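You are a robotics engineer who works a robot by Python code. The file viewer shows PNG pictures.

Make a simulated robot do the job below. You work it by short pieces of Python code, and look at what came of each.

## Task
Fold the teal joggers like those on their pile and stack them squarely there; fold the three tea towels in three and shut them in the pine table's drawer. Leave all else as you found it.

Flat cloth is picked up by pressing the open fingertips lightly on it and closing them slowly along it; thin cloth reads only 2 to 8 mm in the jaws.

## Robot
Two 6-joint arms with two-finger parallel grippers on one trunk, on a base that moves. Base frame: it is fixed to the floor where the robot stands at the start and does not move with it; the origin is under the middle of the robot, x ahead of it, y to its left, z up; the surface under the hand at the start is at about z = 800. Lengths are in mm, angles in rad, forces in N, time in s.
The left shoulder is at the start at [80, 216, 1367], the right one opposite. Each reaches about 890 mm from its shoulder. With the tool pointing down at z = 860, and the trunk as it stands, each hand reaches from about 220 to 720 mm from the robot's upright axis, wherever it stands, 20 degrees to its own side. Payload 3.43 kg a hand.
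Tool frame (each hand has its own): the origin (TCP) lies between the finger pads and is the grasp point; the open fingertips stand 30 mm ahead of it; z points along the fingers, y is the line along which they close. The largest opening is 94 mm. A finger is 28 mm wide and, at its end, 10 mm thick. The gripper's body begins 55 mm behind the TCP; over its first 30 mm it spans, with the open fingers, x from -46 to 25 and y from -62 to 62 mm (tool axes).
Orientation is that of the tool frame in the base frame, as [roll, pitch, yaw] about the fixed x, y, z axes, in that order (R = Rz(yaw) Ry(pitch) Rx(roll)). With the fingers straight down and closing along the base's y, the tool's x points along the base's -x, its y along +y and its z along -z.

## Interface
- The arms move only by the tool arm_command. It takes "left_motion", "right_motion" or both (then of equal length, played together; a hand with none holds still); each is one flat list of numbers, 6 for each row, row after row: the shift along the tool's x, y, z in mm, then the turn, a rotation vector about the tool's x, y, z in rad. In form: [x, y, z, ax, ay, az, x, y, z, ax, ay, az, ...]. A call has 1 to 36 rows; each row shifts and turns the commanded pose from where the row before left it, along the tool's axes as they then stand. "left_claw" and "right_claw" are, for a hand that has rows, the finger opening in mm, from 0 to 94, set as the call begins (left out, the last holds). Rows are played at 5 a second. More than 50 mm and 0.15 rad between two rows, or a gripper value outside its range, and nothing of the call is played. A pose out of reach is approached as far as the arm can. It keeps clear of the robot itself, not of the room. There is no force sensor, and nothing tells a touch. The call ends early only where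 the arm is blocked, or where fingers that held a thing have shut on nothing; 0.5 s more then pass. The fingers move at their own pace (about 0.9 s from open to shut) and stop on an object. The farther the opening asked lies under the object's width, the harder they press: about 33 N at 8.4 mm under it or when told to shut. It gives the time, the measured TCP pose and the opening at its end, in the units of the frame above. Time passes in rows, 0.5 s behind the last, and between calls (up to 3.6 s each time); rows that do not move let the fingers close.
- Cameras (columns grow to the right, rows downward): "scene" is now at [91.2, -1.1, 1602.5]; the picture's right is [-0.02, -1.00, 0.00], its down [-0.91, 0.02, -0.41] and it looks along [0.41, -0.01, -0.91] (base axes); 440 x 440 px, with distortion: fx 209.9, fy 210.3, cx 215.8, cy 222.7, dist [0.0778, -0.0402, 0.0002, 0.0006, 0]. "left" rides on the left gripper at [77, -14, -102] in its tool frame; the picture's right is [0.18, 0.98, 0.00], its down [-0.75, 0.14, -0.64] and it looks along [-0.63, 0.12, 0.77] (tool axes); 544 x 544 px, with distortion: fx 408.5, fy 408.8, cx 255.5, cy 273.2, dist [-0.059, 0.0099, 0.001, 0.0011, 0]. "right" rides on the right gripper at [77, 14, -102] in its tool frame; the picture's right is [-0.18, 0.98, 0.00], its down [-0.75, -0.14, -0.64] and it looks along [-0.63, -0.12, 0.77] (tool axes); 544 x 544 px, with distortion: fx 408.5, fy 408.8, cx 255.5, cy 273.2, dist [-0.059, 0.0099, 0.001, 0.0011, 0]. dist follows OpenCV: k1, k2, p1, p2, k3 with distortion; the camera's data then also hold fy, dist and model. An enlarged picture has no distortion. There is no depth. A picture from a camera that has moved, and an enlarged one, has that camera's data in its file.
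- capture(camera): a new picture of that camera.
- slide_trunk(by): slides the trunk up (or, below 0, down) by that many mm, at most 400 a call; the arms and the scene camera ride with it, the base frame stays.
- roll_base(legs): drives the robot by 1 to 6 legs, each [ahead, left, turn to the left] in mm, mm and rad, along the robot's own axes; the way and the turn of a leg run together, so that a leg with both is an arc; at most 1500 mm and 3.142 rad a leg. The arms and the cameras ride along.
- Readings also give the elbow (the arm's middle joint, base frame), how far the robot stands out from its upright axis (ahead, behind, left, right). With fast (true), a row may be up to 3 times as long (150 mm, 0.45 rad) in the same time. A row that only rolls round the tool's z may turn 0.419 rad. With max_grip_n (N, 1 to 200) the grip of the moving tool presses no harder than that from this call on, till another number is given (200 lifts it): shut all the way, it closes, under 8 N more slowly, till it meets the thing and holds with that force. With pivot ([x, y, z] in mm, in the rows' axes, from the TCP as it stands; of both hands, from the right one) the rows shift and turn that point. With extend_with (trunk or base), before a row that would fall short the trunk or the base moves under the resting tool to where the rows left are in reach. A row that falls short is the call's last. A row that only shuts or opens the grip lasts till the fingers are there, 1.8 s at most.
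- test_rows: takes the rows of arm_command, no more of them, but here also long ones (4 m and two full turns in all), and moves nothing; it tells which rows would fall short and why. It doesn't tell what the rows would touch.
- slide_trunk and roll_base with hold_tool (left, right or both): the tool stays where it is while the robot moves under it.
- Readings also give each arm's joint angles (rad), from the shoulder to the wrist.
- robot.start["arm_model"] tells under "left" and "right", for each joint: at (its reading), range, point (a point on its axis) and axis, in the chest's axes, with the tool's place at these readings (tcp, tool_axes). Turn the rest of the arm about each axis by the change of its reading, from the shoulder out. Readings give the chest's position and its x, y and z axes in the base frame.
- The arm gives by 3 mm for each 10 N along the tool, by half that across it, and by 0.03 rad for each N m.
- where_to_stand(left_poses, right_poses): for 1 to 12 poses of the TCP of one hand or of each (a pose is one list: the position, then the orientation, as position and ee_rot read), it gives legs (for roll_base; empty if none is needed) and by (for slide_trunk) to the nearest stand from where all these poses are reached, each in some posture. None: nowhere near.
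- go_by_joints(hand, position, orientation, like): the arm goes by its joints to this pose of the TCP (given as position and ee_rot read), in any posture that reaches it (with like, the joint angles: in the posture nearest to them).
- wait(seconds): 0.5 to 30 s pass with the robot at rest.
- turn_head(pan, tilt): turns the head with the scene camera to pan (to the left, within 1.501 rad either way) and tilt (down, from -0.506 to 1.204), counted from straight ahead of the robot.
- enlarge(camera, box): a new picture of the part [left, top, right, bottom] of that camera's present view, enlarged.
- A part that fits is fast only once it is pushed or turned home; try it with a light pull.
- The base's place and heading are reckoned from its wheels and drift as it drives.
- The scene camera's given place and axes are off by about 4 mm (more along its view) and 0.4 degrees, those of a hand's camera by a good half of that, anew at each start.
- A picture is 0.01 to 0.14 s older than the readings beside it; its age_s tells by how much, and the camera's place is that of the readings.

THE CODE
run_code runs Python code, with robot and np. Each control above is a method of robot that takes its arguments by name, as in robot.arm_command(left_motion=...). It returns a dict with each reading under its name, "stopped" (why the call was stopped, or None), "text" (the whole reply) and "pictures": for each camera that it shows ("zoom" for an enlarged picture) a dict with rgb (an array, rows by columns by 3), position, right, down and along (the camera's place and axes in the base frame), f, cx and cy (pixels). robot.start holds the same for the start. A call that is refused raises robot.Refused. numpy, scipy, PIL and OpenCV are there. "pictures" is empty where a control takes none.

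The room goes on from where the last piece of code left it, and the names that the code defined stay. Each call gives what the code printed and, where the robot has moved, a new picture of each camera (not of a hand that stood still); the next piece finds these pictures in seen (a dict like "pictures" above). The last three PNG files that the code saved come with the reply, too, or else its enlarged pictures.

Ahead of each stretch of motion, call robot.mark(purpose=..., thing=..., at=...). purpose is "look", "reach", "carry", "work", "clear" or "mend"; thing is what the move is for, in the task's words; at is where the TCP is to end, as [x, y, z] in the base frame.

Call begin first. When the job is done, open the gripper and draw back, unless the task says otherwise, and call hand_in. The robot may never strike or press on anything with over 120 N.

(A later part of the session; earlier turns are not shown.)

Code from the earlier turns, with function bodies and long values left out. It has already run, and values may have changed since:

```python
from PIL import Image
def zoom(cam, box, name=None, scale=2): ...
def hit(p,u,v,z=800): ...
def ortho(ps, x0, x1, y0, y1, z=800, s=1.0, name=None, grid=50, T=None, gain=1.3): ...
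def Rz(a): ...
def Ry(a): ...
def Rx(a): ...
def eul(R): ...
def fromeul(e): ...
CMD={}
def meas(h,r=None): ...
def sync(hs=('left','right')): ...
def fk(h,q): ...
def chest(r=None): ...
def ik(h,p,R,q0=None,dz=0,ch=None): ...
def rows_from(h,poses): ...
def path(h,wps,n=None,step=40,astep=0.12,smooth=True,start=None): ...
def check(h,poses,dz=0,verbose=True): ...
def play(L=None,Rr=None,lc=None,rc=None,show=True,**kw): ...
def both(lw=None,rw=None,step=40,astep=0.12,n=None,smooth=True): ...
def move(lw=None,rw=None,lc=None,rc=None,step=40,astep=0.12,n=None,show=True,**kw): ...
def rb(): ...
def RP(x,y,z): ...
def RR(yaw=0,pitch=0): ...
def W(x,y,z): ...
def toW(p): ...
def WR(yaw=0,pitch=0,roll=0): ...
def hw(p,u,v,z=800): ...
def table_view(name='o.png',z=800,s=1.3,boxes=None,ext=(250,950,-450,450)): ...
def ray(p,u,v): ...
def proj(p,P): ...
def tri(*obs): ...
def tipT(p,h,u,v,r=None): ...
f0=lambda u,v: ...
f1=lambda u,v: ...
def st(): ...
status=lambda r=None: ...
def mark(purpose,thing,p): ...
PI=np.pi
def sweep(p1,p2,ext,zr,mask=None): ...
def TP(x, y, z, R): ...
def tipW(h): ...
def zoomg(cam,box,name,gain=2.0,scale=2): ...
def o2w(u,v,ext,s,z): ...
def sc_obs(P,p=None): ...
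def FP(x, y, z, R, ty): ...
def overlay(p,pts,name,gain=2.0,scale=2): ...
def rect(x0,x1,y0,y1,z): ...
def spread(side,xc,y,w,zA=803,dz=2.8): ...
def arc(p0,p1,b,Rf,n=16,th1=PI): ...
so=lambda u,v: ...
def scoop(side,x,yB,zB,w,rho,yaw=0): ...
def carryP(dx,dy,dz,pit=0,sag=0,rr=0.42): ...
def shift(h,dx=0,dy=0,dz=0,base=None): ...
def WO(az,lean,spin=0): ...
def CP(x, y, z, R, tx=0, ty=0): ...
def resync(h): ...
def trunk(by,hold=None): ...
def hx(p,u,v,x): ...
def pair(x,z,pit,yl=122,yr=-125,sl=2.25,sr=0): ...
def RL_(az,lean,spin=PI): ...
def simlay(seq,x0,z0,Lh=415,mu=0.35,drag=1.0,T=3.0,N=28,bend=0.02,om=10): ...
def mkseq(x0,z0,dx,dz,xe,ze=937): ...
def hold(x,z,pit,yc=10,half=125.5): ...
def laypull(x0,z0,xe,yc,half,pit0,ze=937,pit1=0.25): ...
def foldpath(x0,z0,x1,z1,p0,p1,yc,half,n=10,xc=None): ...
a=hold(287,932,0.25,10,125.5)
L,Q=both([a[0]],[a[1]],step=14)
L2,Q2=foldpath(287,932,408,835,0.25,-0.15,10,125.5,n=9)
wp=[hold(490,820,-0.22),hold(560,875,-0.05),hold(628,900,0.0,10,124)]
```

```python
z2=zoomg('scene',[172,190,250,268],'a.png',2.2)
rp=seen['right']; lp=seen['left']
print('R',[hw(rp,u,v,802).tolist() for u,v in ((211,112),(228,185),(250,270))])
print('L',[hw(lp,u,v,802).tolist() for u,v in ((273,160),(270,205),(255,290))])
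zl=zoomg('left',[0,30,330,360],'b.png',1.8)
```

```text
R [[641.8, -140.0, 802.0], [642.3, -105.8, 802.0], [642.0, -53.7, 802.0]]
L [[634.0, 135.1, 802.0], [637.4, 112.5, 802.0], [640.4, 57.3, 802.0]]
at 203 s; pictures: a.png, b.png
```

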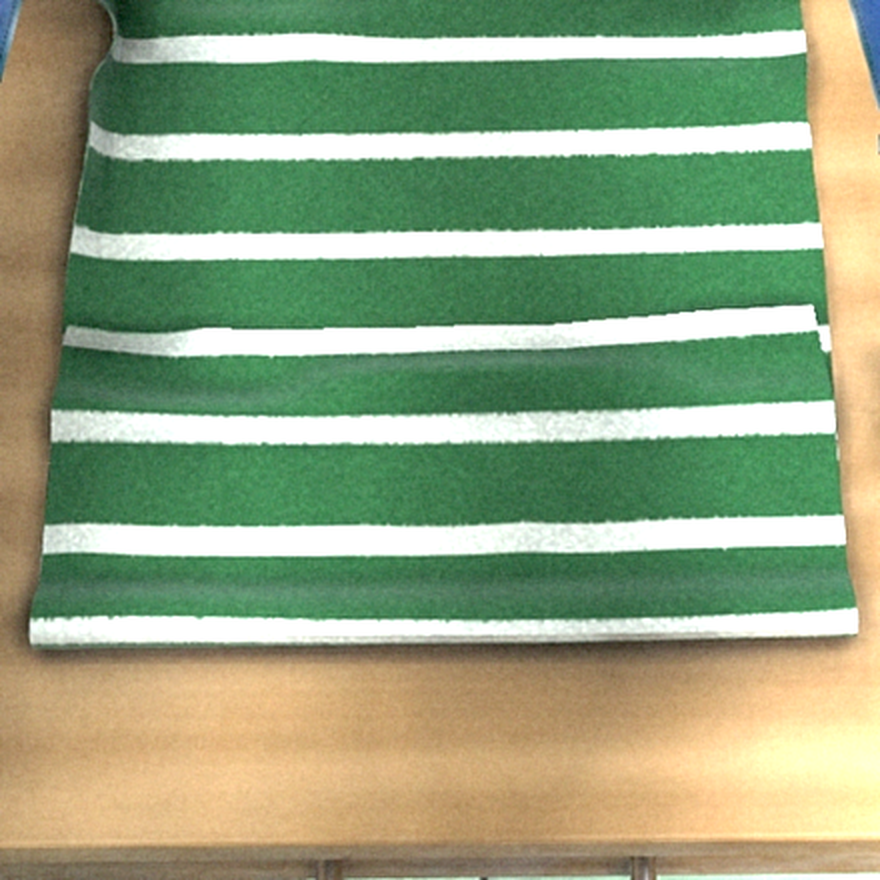

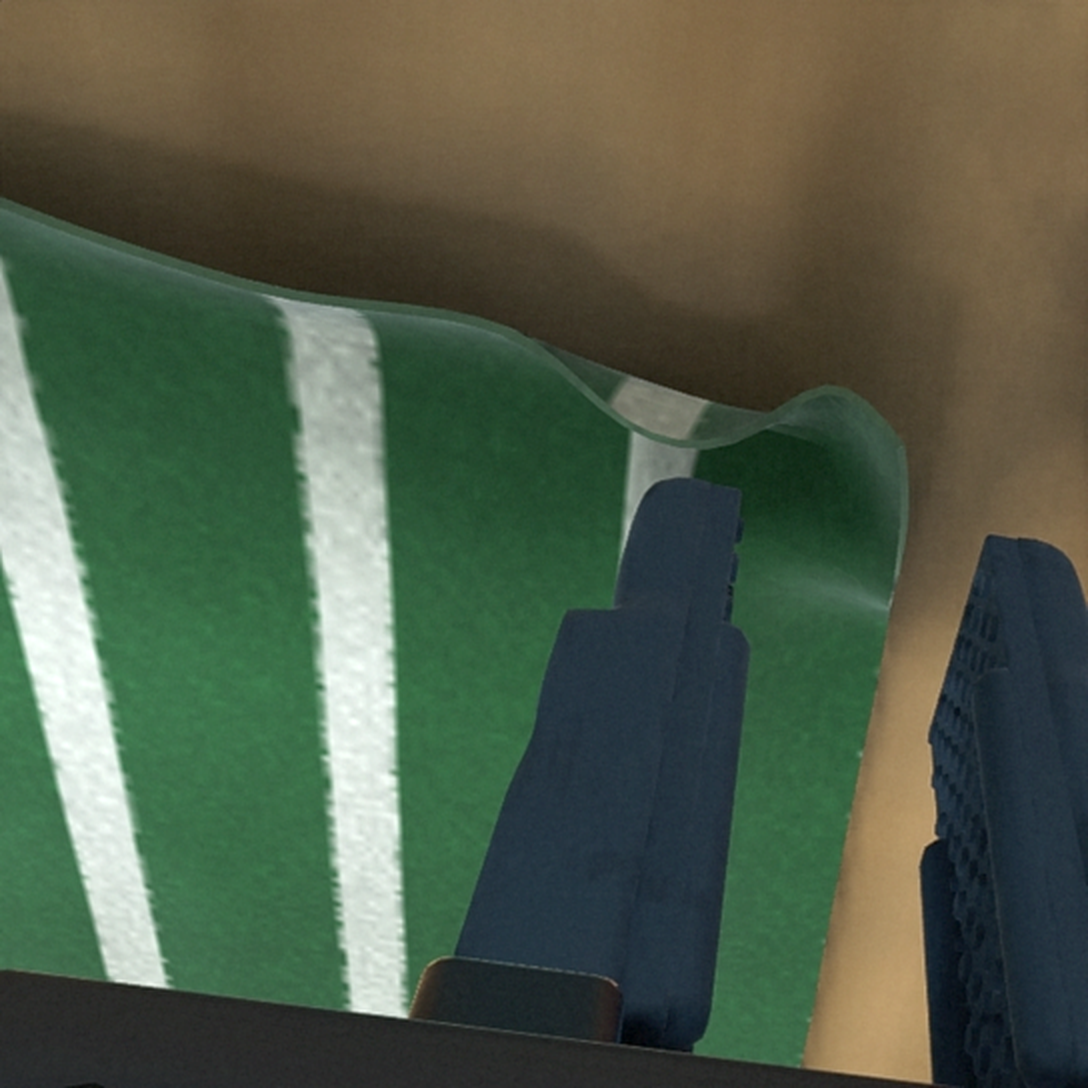

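```python
def pinch2(pl,pr,Rl,Rr_,thing,w=24,z=800.3):
    mark('reach',thing,W(pr[0],pr[1],831))
    move([TP(*pl,z+12,Rl),TP(*pl,z,Rl)],[TP(*pr,z+12,Rr_),TP(*pr,z,Rr_)],lc=w,rc=w,step=14,max_grip_n=200)
    mark('work',thing,W(pr[0],pr[1],831))
    play([CMD['left']]*2,[CMD['right']]*2,lc=0,rc=0,max_grip_n=16)
    zoomg('left',[130,60,390,320],'a.png',1.8,1); zoomg('right',[130,60,390,320],'b.png',1.8,1)
pinch2((630,128),(634,-118),WR(-PI/2),WR(PI/2),'green tea towel')
```

```text
t 204.3 
left W [629.8 126.3 832.4] w 22.9 err [-0.2 -1.7  2.1] rot err [ 0.005 -0.001 -0.002] q [-0.17  0.66  0.    0.74 -0.   -1.41 -1.41]
right W [ 633.3 -118.4  831.9] w 22.9 err [-0.7 -0.4  1.6] rot err [-0.003 -0.003  0.002] q [-0.17  0.67  0.    0.73 -0.   -1.4  -1.4 ]
t 206.6 
left W [629.5 126.4 832.3] w 2.0 err [-0.5 -1.6  2. ] rot err [ 0.002 -0.001  0.   ] q [-0.17  0.66  0.    0.75 -0.   -1.41 -1.41]
right W [ 632.8 -119.1  831.8] w 2.0 err [-1.2 -1.1  1.5] rot err [-0.    -0.     0.002] q [-0.17  0.67  0.    0.72  0.   -1.4  -1.4 ]
at 207 s; pictures: scene, right, left, a.png, b.png
```

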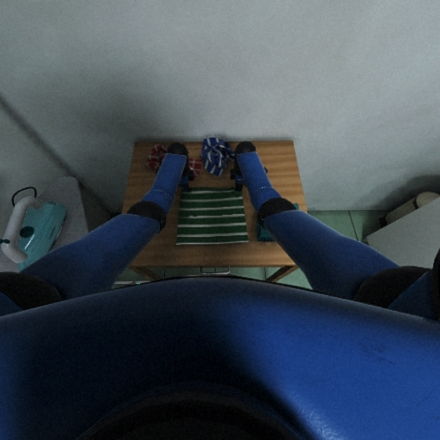

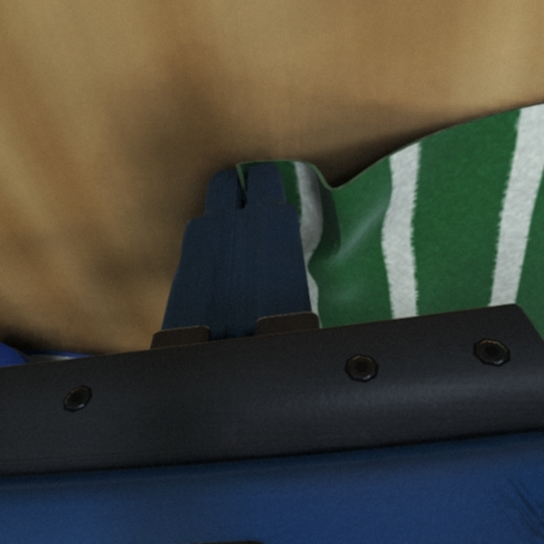

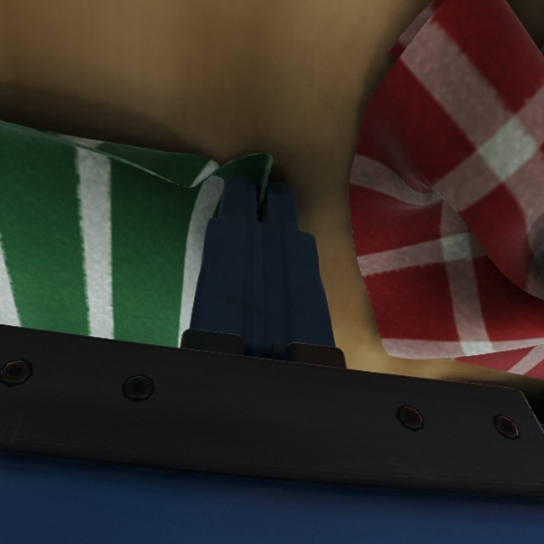

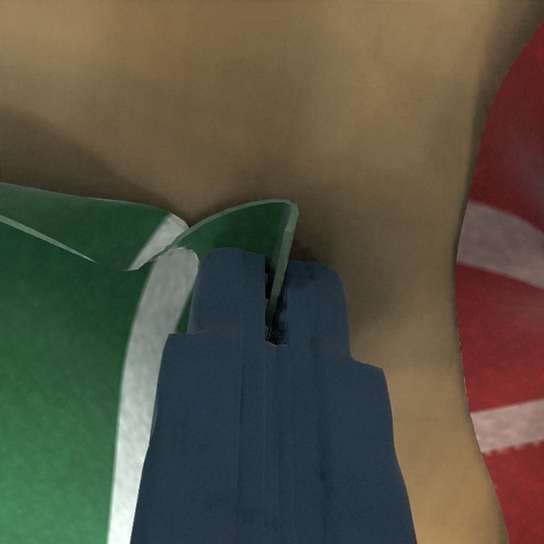

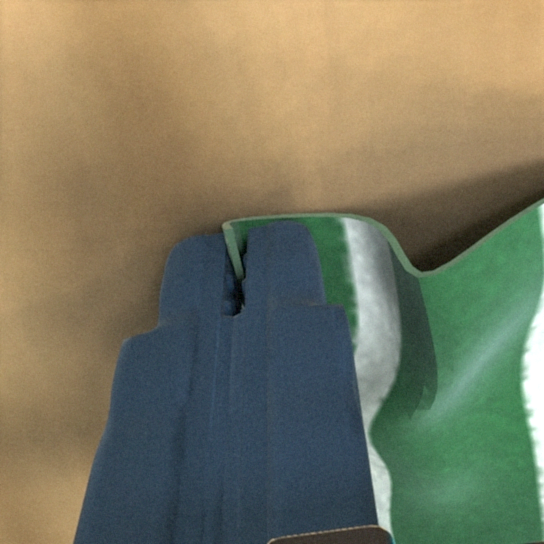

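```python
zs,raw=table_view(ext=(270,700,-250,250),s=2,z=802,boxes=[[140,130,290,280]])
rp=seen['right']
print([hw(rp,u,v,802).tolist() for u,v in ((300,165),(318,330),(403,150),(403,310),(533,108))])
```

```text
[[614.1, -133.1, 802.0], [615.2, -47.8, 802.0], [579.0, -132.5, 802.0], [575.5, -54.0, 802.0], [537.4, -140.1, 802.0]]
at 207 s; pictures: o.png
```

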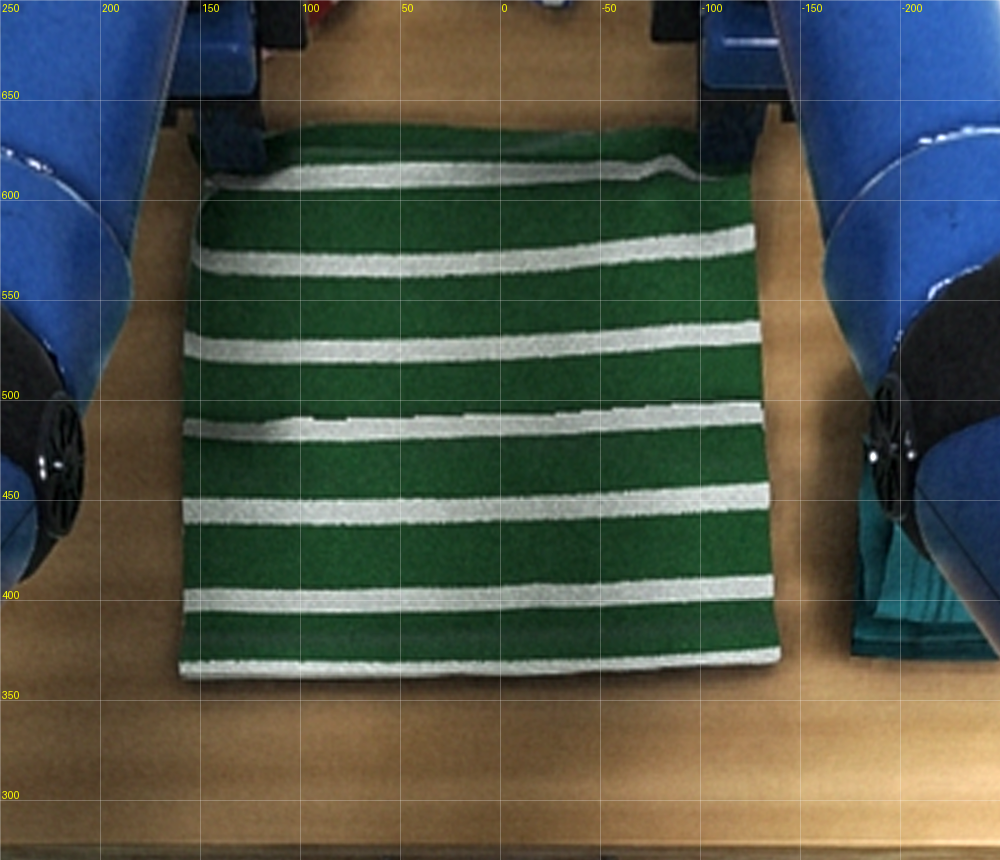

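```python
L=arc((630,128,801),(383,125,816),103,lambda s:WR(-PI/2,0.5*s),n=16)
Q=arc((634,-118,801),(399,-123,816),97,lambda s:WR(PI/2,0.5*s),n=16)
print(check('left',L),check('right',Q))
if max(check('left',L)[0],check('right',Q)[0])<3:
    mark('work','green tea towel',Q[-1][0])
    play(L,Q,lc=0,rc=0,max_grip_n=25)
    zs,raw=table_view(ext=(270,700,-250,250),s=2,z=806,boxes=[[140,130,290,280]])
```

```text
(np.float64(1.5807577199042062e-11), array([-0.44234803, -0.3979675 ,  0.        ,  2.02884334, -0.22090711,
       -1.18054505, -1.09640647])) (np.float64(5.148171191306412e-12), array([-0.41799479, -0.35954203,  0.        ,  2.00228556, -0.21364316,
       -1.18950576, -1.11361173]))
t 210.2 
left W [368.4 123.2 842.6] w 2.0 err [-0.2 -1.8  0.3] rot err [ 0.004 -0.006 -0.002] q [-0.46 -0.4   0.    2.03 -0.23 -1.18 -1.08]
right W [ 383.7 -123.6  842.8] w 2.0 err [-0.9 -0.6  0.5] rot err [ 0.003  0.002 -0.001] q [-0.42 -0.36  0.    2.01 -0.21 -1.19 -1.12]
at 210 s; pictures: scene, right, left, o.png
```

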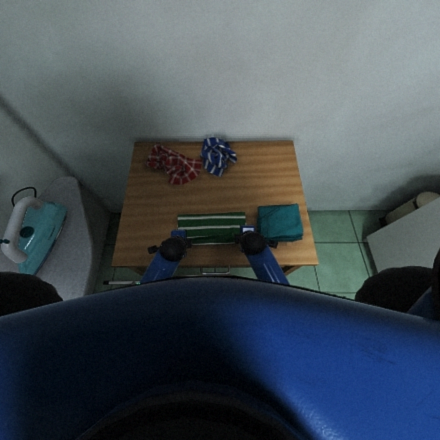

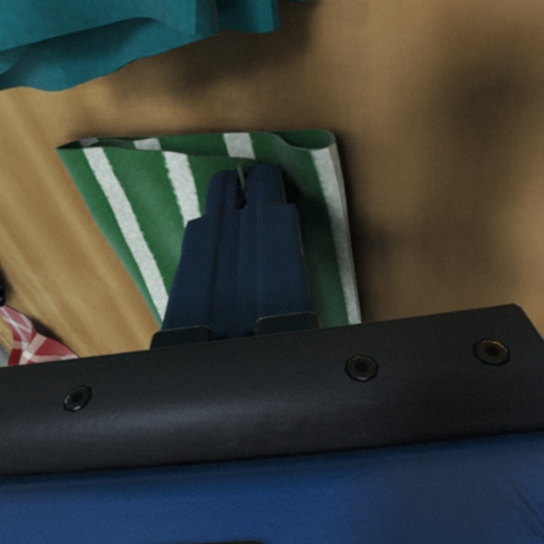

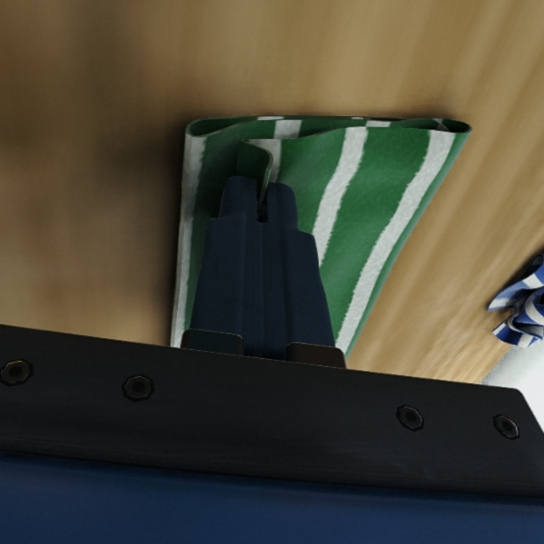

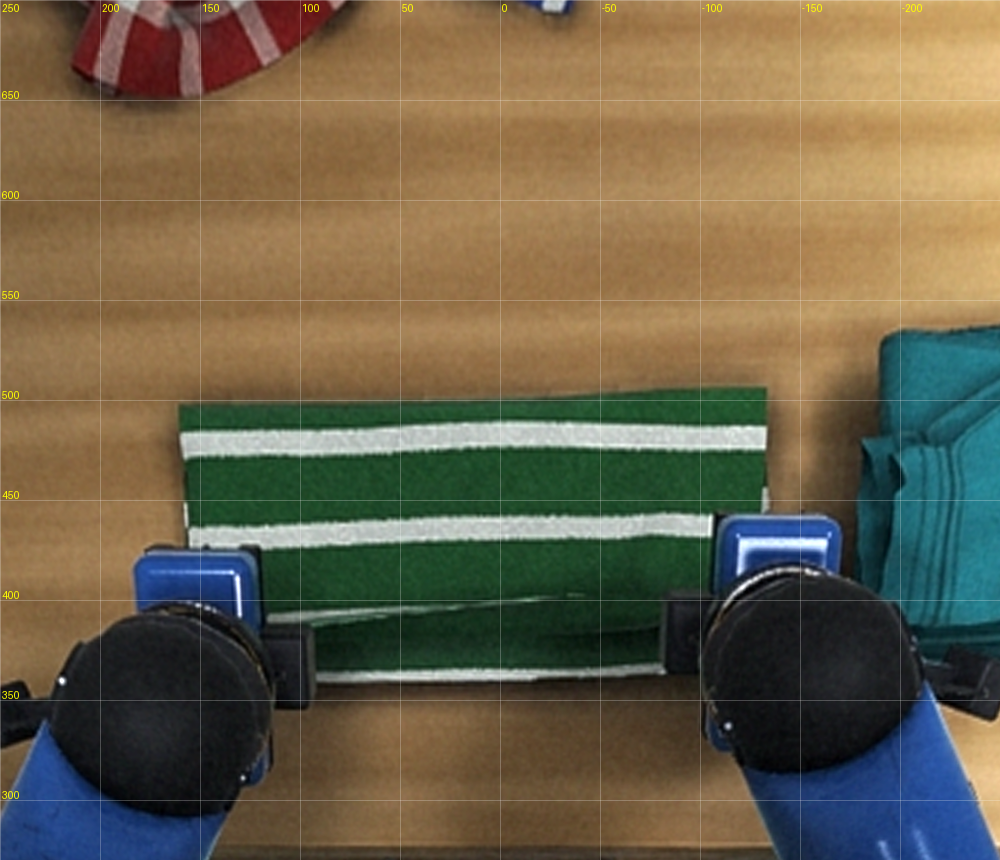

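```python
mark('clear','green tea towel',W(370,-123,875))
play([CMD['left']]*2,[CMD['right']]*2,lc=22,rc=22,max_grip_n=200,show=False)
move([TP(356,125,818,WR(-PI/2,0.35)),TP(362,125,842,WR(-PI/2,0.15))],[TP(368,-123,818,WR(PI/2,0.35)),TP(372,-123,842,WR(PI/2,0.15))],step=14)
zs,raw=table_view(ext=(270,700,-250,250),s=2,z=806,boxes=[[140,130,290,280]])
```

```text
t 212.6 
left W [357.8 123.5 871.5] w 22.0 err [ 0.3 -1.5 -0.2] rot err [ 0.006 -0.003 -0.002] q [-0.36 -0.24  0.    2.08 -0.06 -1.69 -1.23]
right W [ 367.6 -124.   872.3] w 22.0 err [ 0.  -1.   0.6] rot err [ 0.002  0.001 -0.001] q [-0.34 -0.22  0.    2.06 -0.05 -1.7  -1.24]
at 213 s; pictures: scene, right, left, o.png
```

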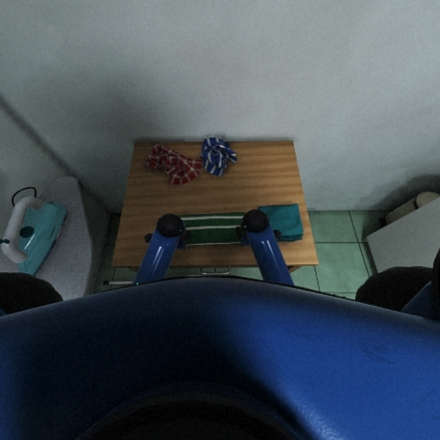

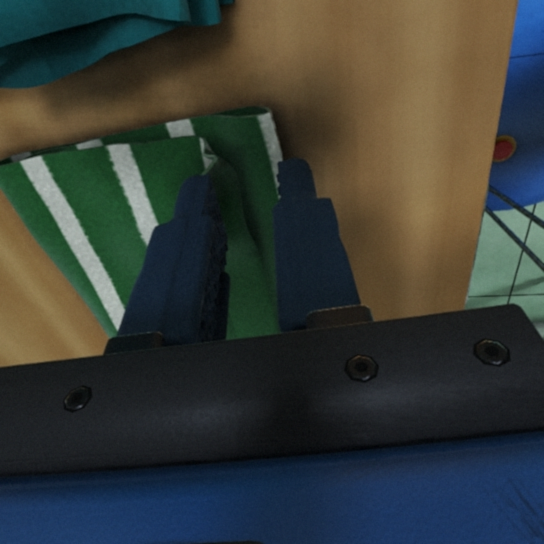

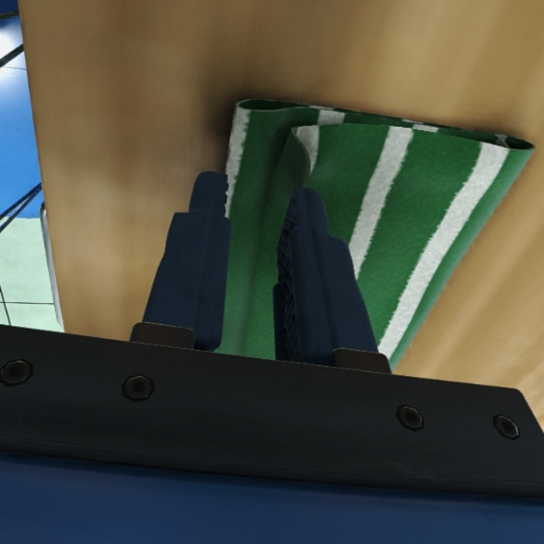

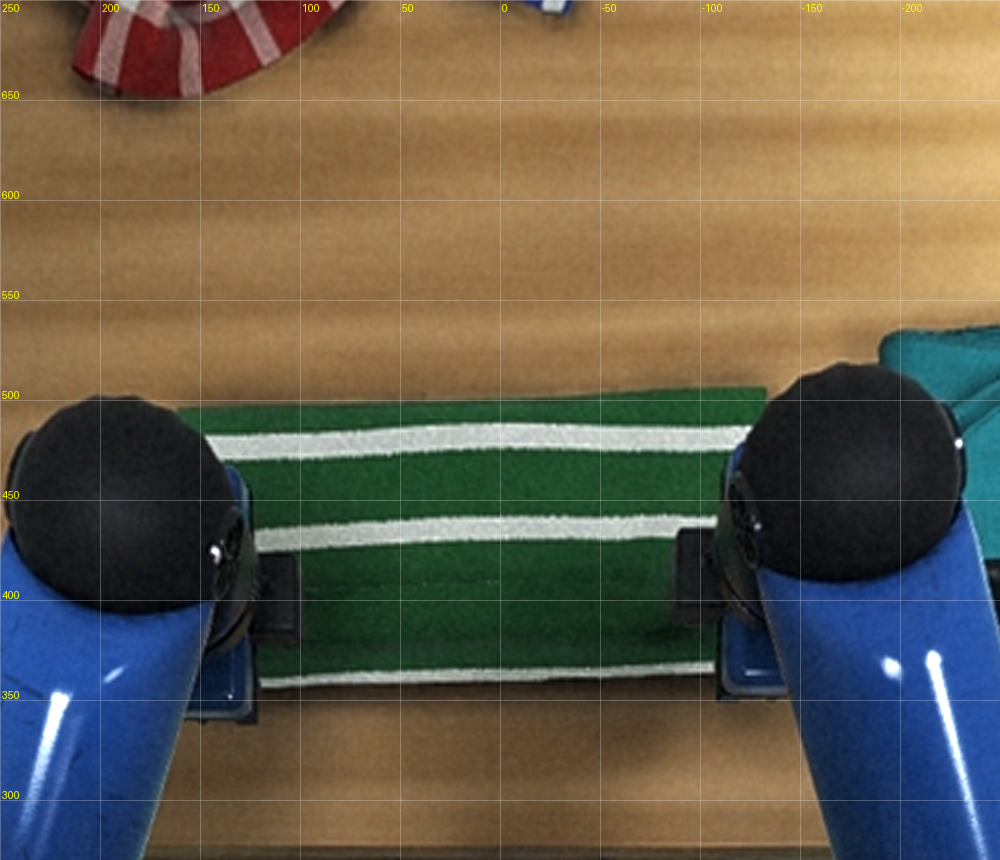

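```python
zl=zoomg('left',[200,60,440,300],'a.png',2.2); zr=zoomg('right',[90,70,330,310],'b.png',2.2)
z2=zoomg('scene',[178,195,252,269],'c.png',2.4)
```

```text
at 213 s; pictures: a.png, b.png, c.png
```

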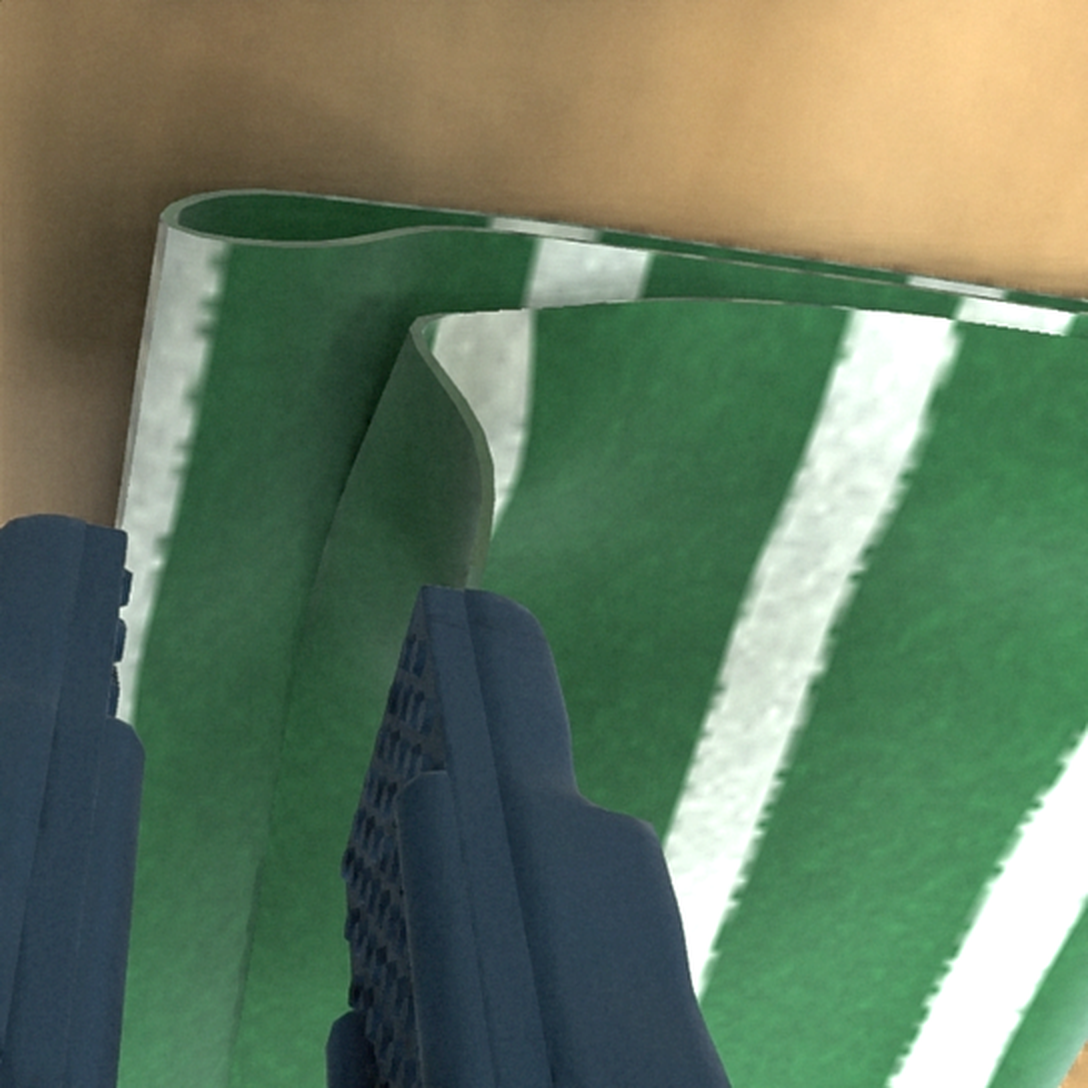

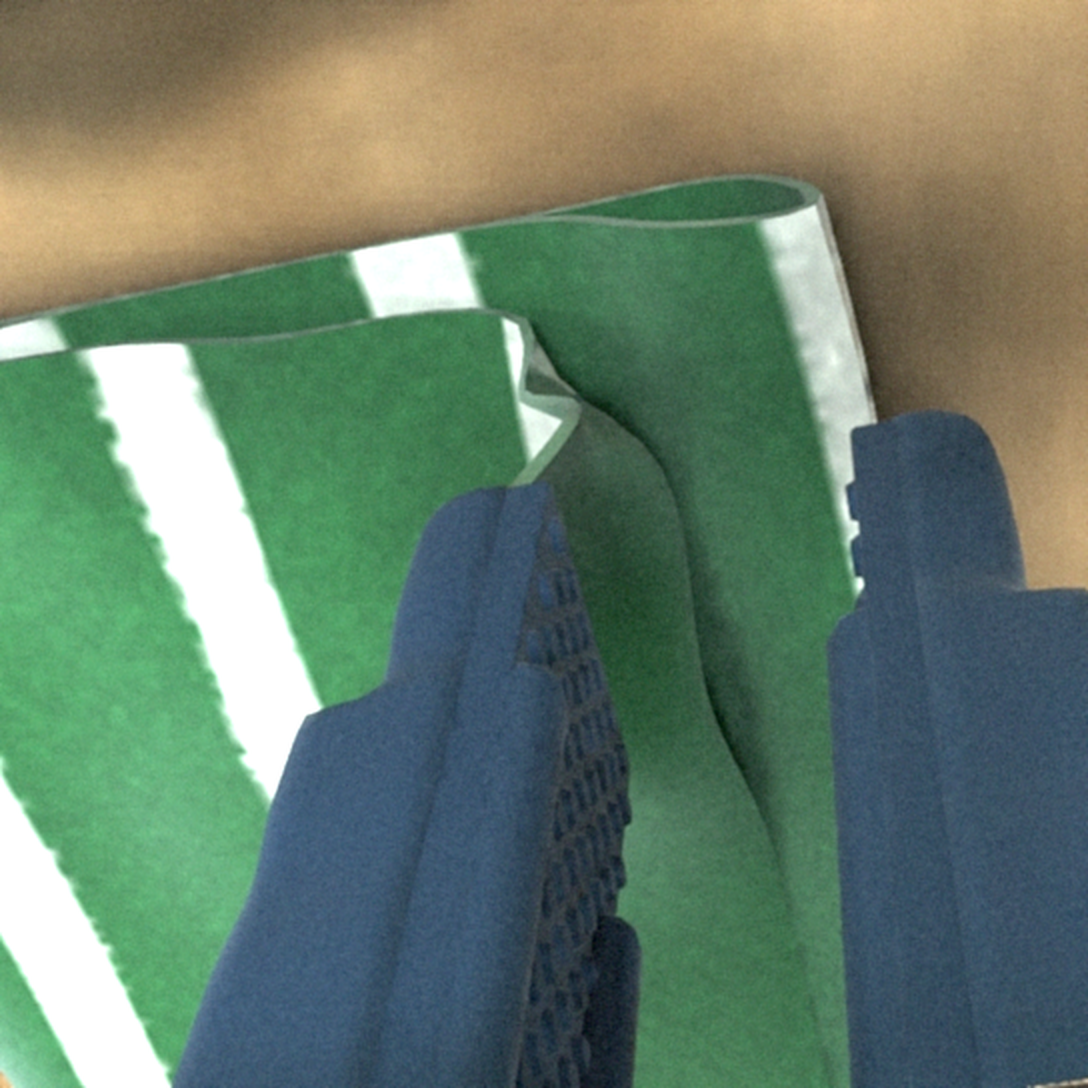

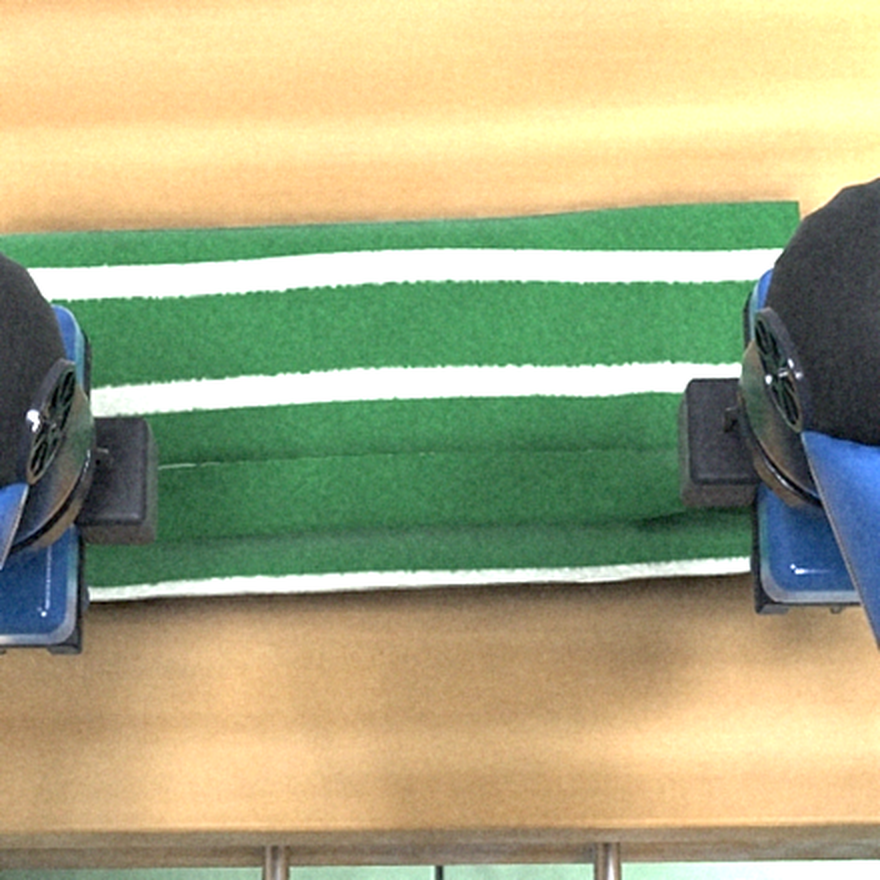

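```python
R0=WR(0,0)
mark('work','green tea towel',W(372,-80,838))
move([TP(400,110,850,WR(-0.8,0.08)),TP(436,90,830,R0),TP(436,90,807,R0)],[TP(405,-105,850,WR(0.8,0.08)),TP(440,-80,830,R0),TP(440,-80,807,R0)],lc=70,rc=70,step=25,astep=0.145,show=False)
move([TP(368,90,807,R0)],[TP(374,-80,807,R0)],step=12)
zs,raw=table_view(ext=(270,600,-250,250),s=2,z=806,boxes=[[140,130,290,280]])
```

```text
t 218.1 
left W [366.9  88.2 837.1] w 70.6 err [-1.1 -1.8  0.1] rot err [ 0.002 -0.005  0.001] q [-0.42 -0.11  0.    1.86 -0.   -1.74  0.42]
right W [373.4 -80.8 837.4] w 70.6 err [-0.6 -0.8  0.4] rot err [ 0.001 -0.002  0.003] q [-0.43 -0.09  0.    1.84  0.   -1.74  0.43]
at 218 s; pictures: scene, right, left, o.png
```

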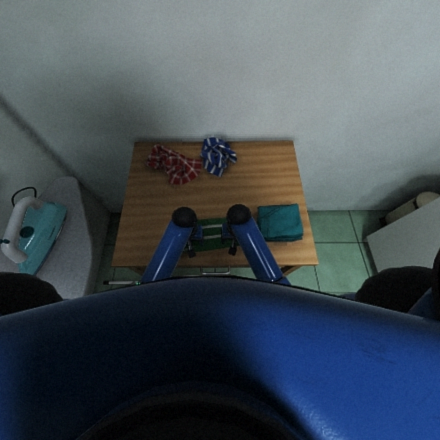

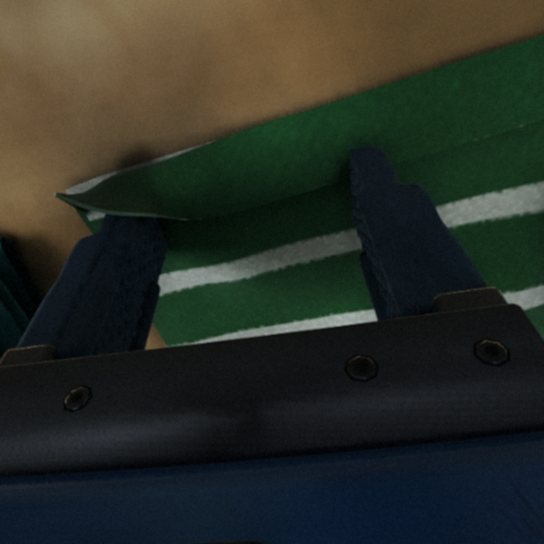

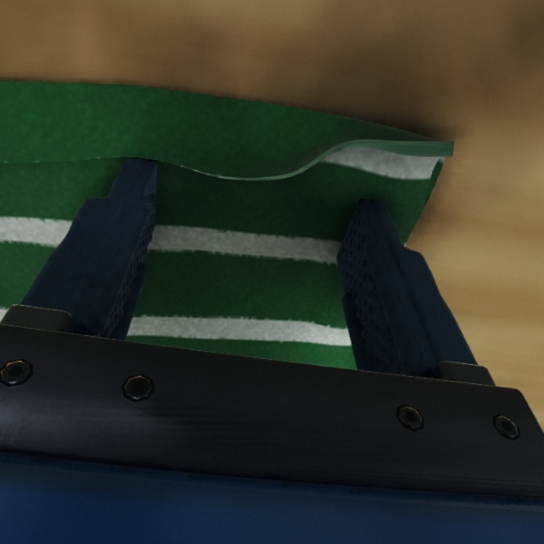

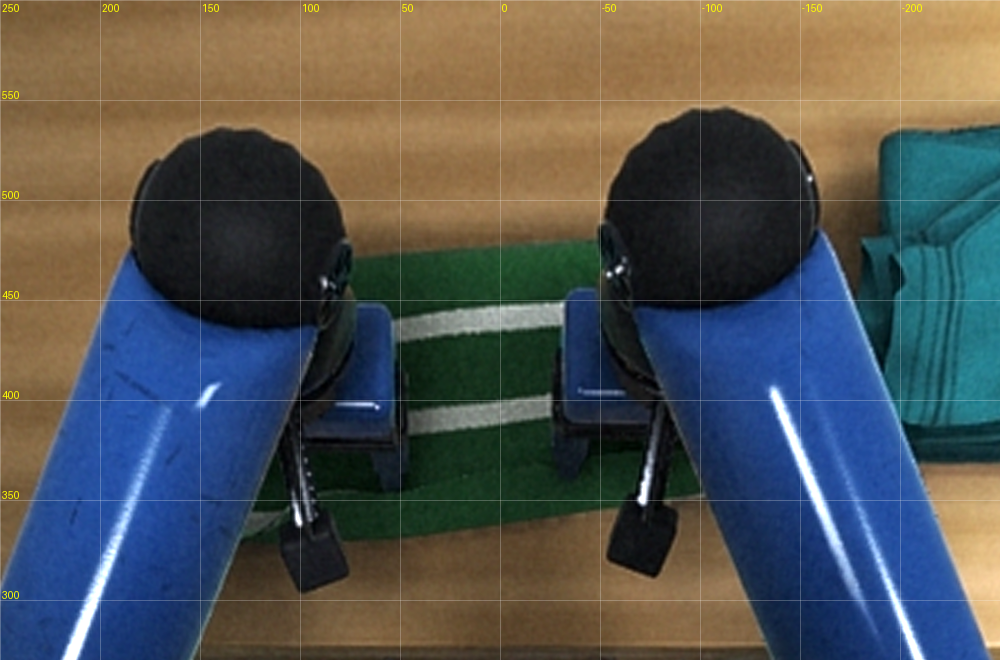

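```python
mark('mend','green tea towel',W(355,-120,885))
move([TP(368,90,850,R0),TP(350,128,856,WR(-PI/2,0.1))],[TP(369,-80,850,R0),TP(358,-120,856,WR(PI/2,0.1))],lc=40,rc=40,step=20,astep=0.145)
zl=zoomg('left',[100,30,500,430],'a.png',2.2); zr=zoomg('right',[30,30,430,430],'b.png',2.2)
zs,raw=table_view(ext=(270,600,-250,250),s=2,z=806,boxes=[[140,130,290,280]])
```

```text
t 221.9 
left W [346.5 126.4 886.1] w 40.5 err [-0.5 -1.6  0.2] rot err [ 0.002 -0.002  0.   ] q [-0.35 -0.24  0.    2.12 -0.04 -1.79 -1.23]
right W [ 354.8 -121.5  886.6] w 40.1 err [-0.2 -1.5  0.7] rot err [-0.    -0.002 -0.   ] q [-0.35 -0.22  0.    2.11 -0.04 -1.79 -1.22]
at 222 s; pictures: scene, right, left, a.png, b.png, o.png
```

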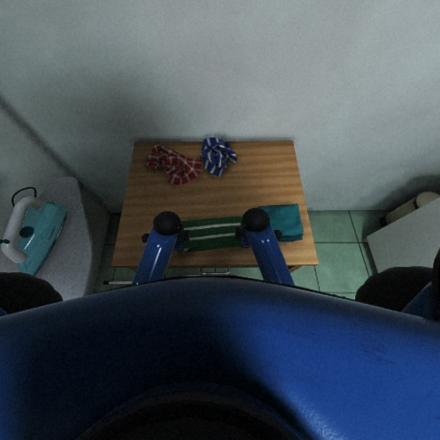

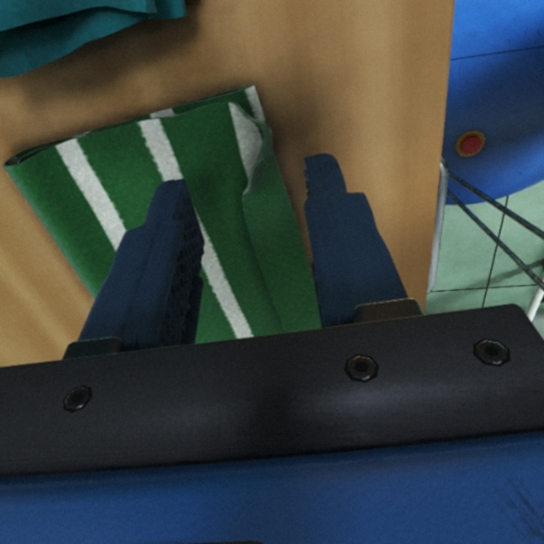

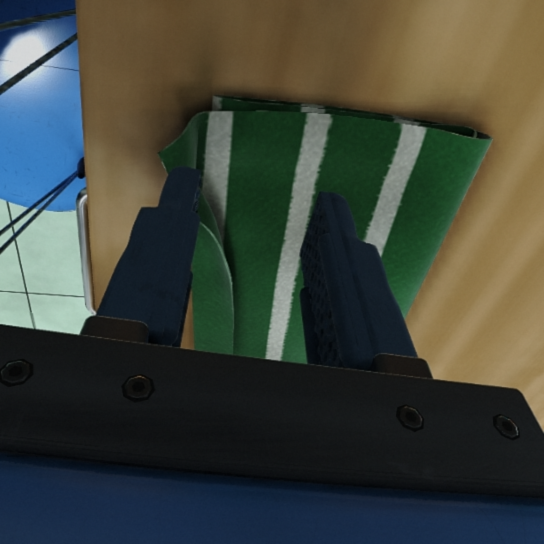

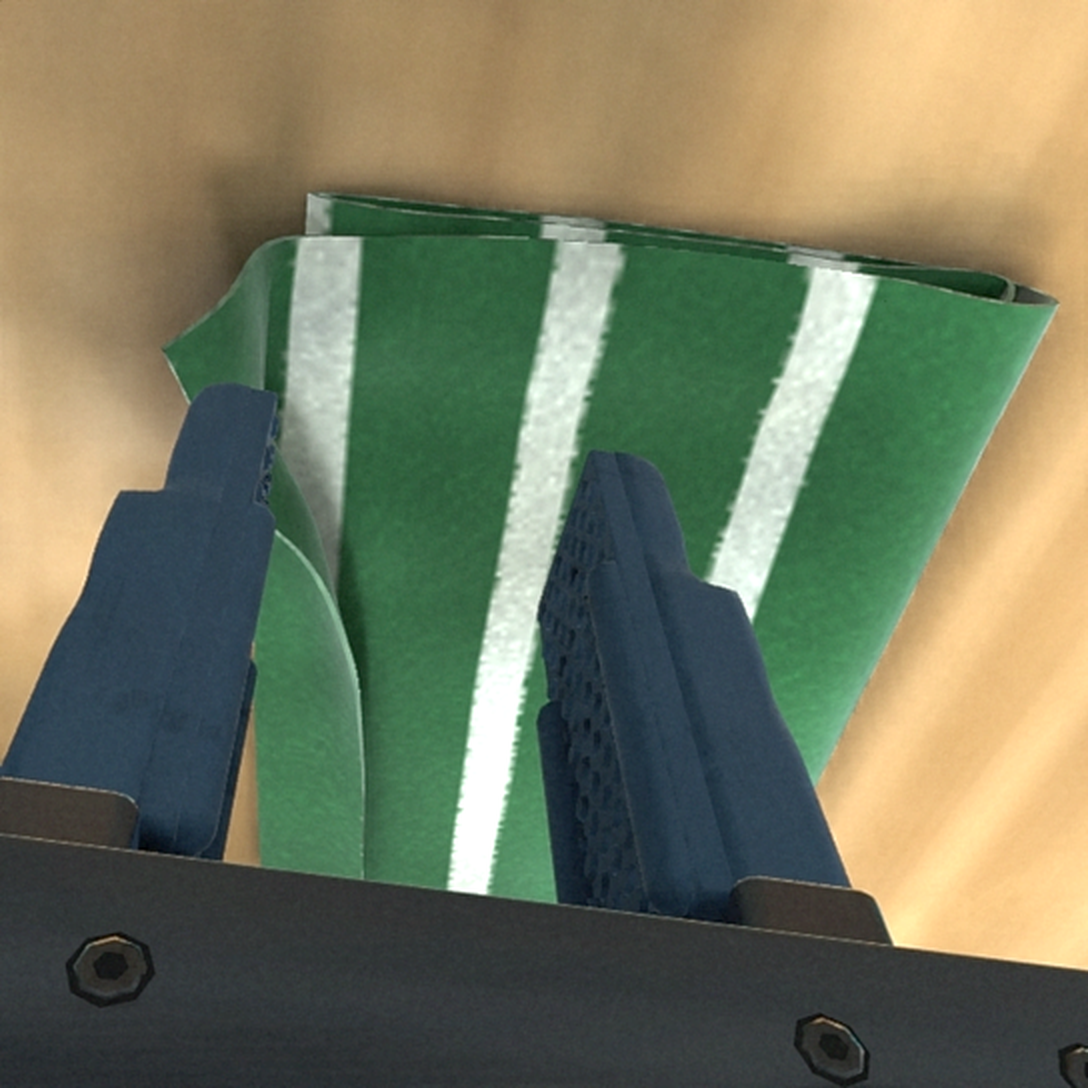

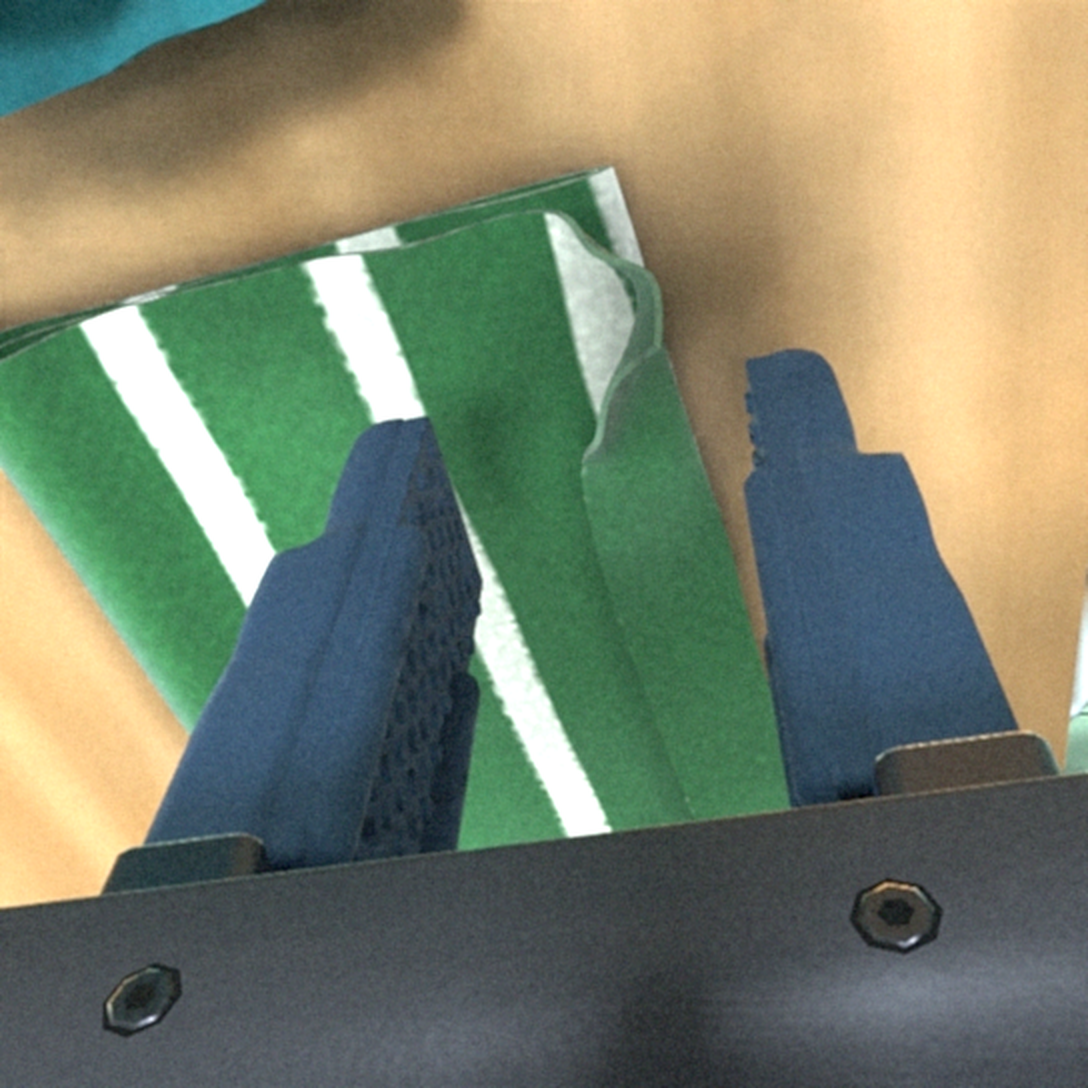

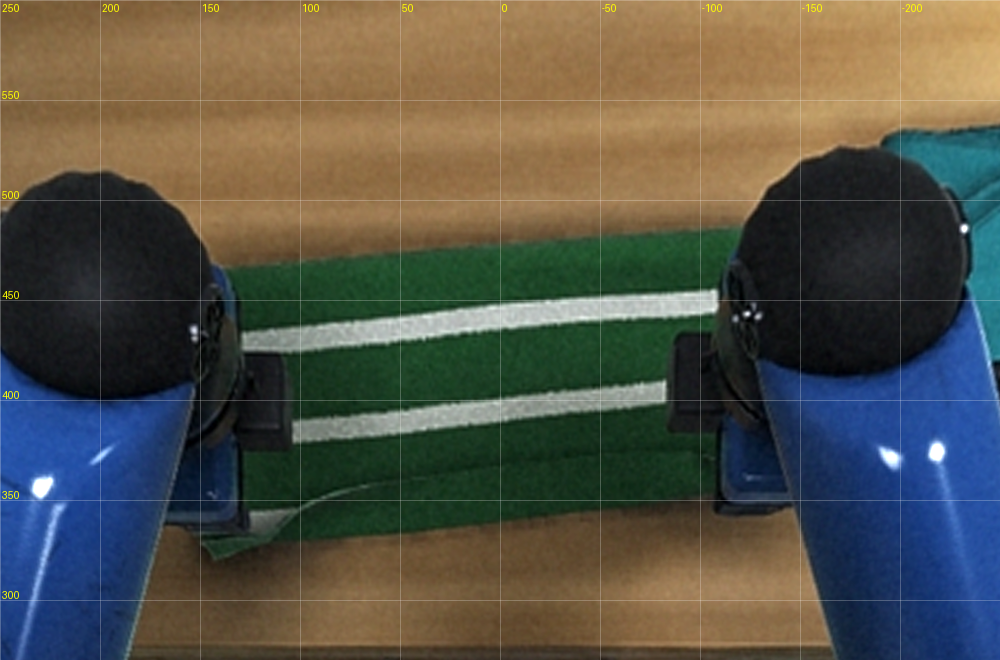

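```python
st()
print(tipW('left'),tipW('right'))
pl=robot.capture(camera='left')['pictures']['left']; pr=robot.capture(camera='right')['pictures']['right']
def sv(p,name,gain=1.6,scale=2):
    im=Image.fromarray((255*np.clip(p['rgb']/255.*gain,0,1)**0.8).astype(np.uint8)); im.resize((int(im.width*scale),int(im.height*scale)),Image.LANCZOS).save(name)
sv(pl,'a.png'); sv(pr,'b.png')
zs,raw=table_view(ext=(250,950,-420,420),s=1.3)
```

```text
t 221.9 
left W [346.5 126.4 886.1] w 40.5 err [-0.5 -1.6  0.2] rot err [ 0.002 -0.002  0.   ] q [-0.35 -0.24  0.    2.12 -0.04 -1.79 -1.23]
right W [ 354.8 -121.5  886.6] w 40.1 err [-0.2 -1.5  0.7] rot err [-0.    -0.002 -0.   ] q [-0.35 -0.22  0.    2.11 -0.04 -1.79 -1.22]
[349.6 126.5 856.3] [ 357.9 -121.5  856.8]
at 222 s; pictures: a.png, b.png, o.png
```

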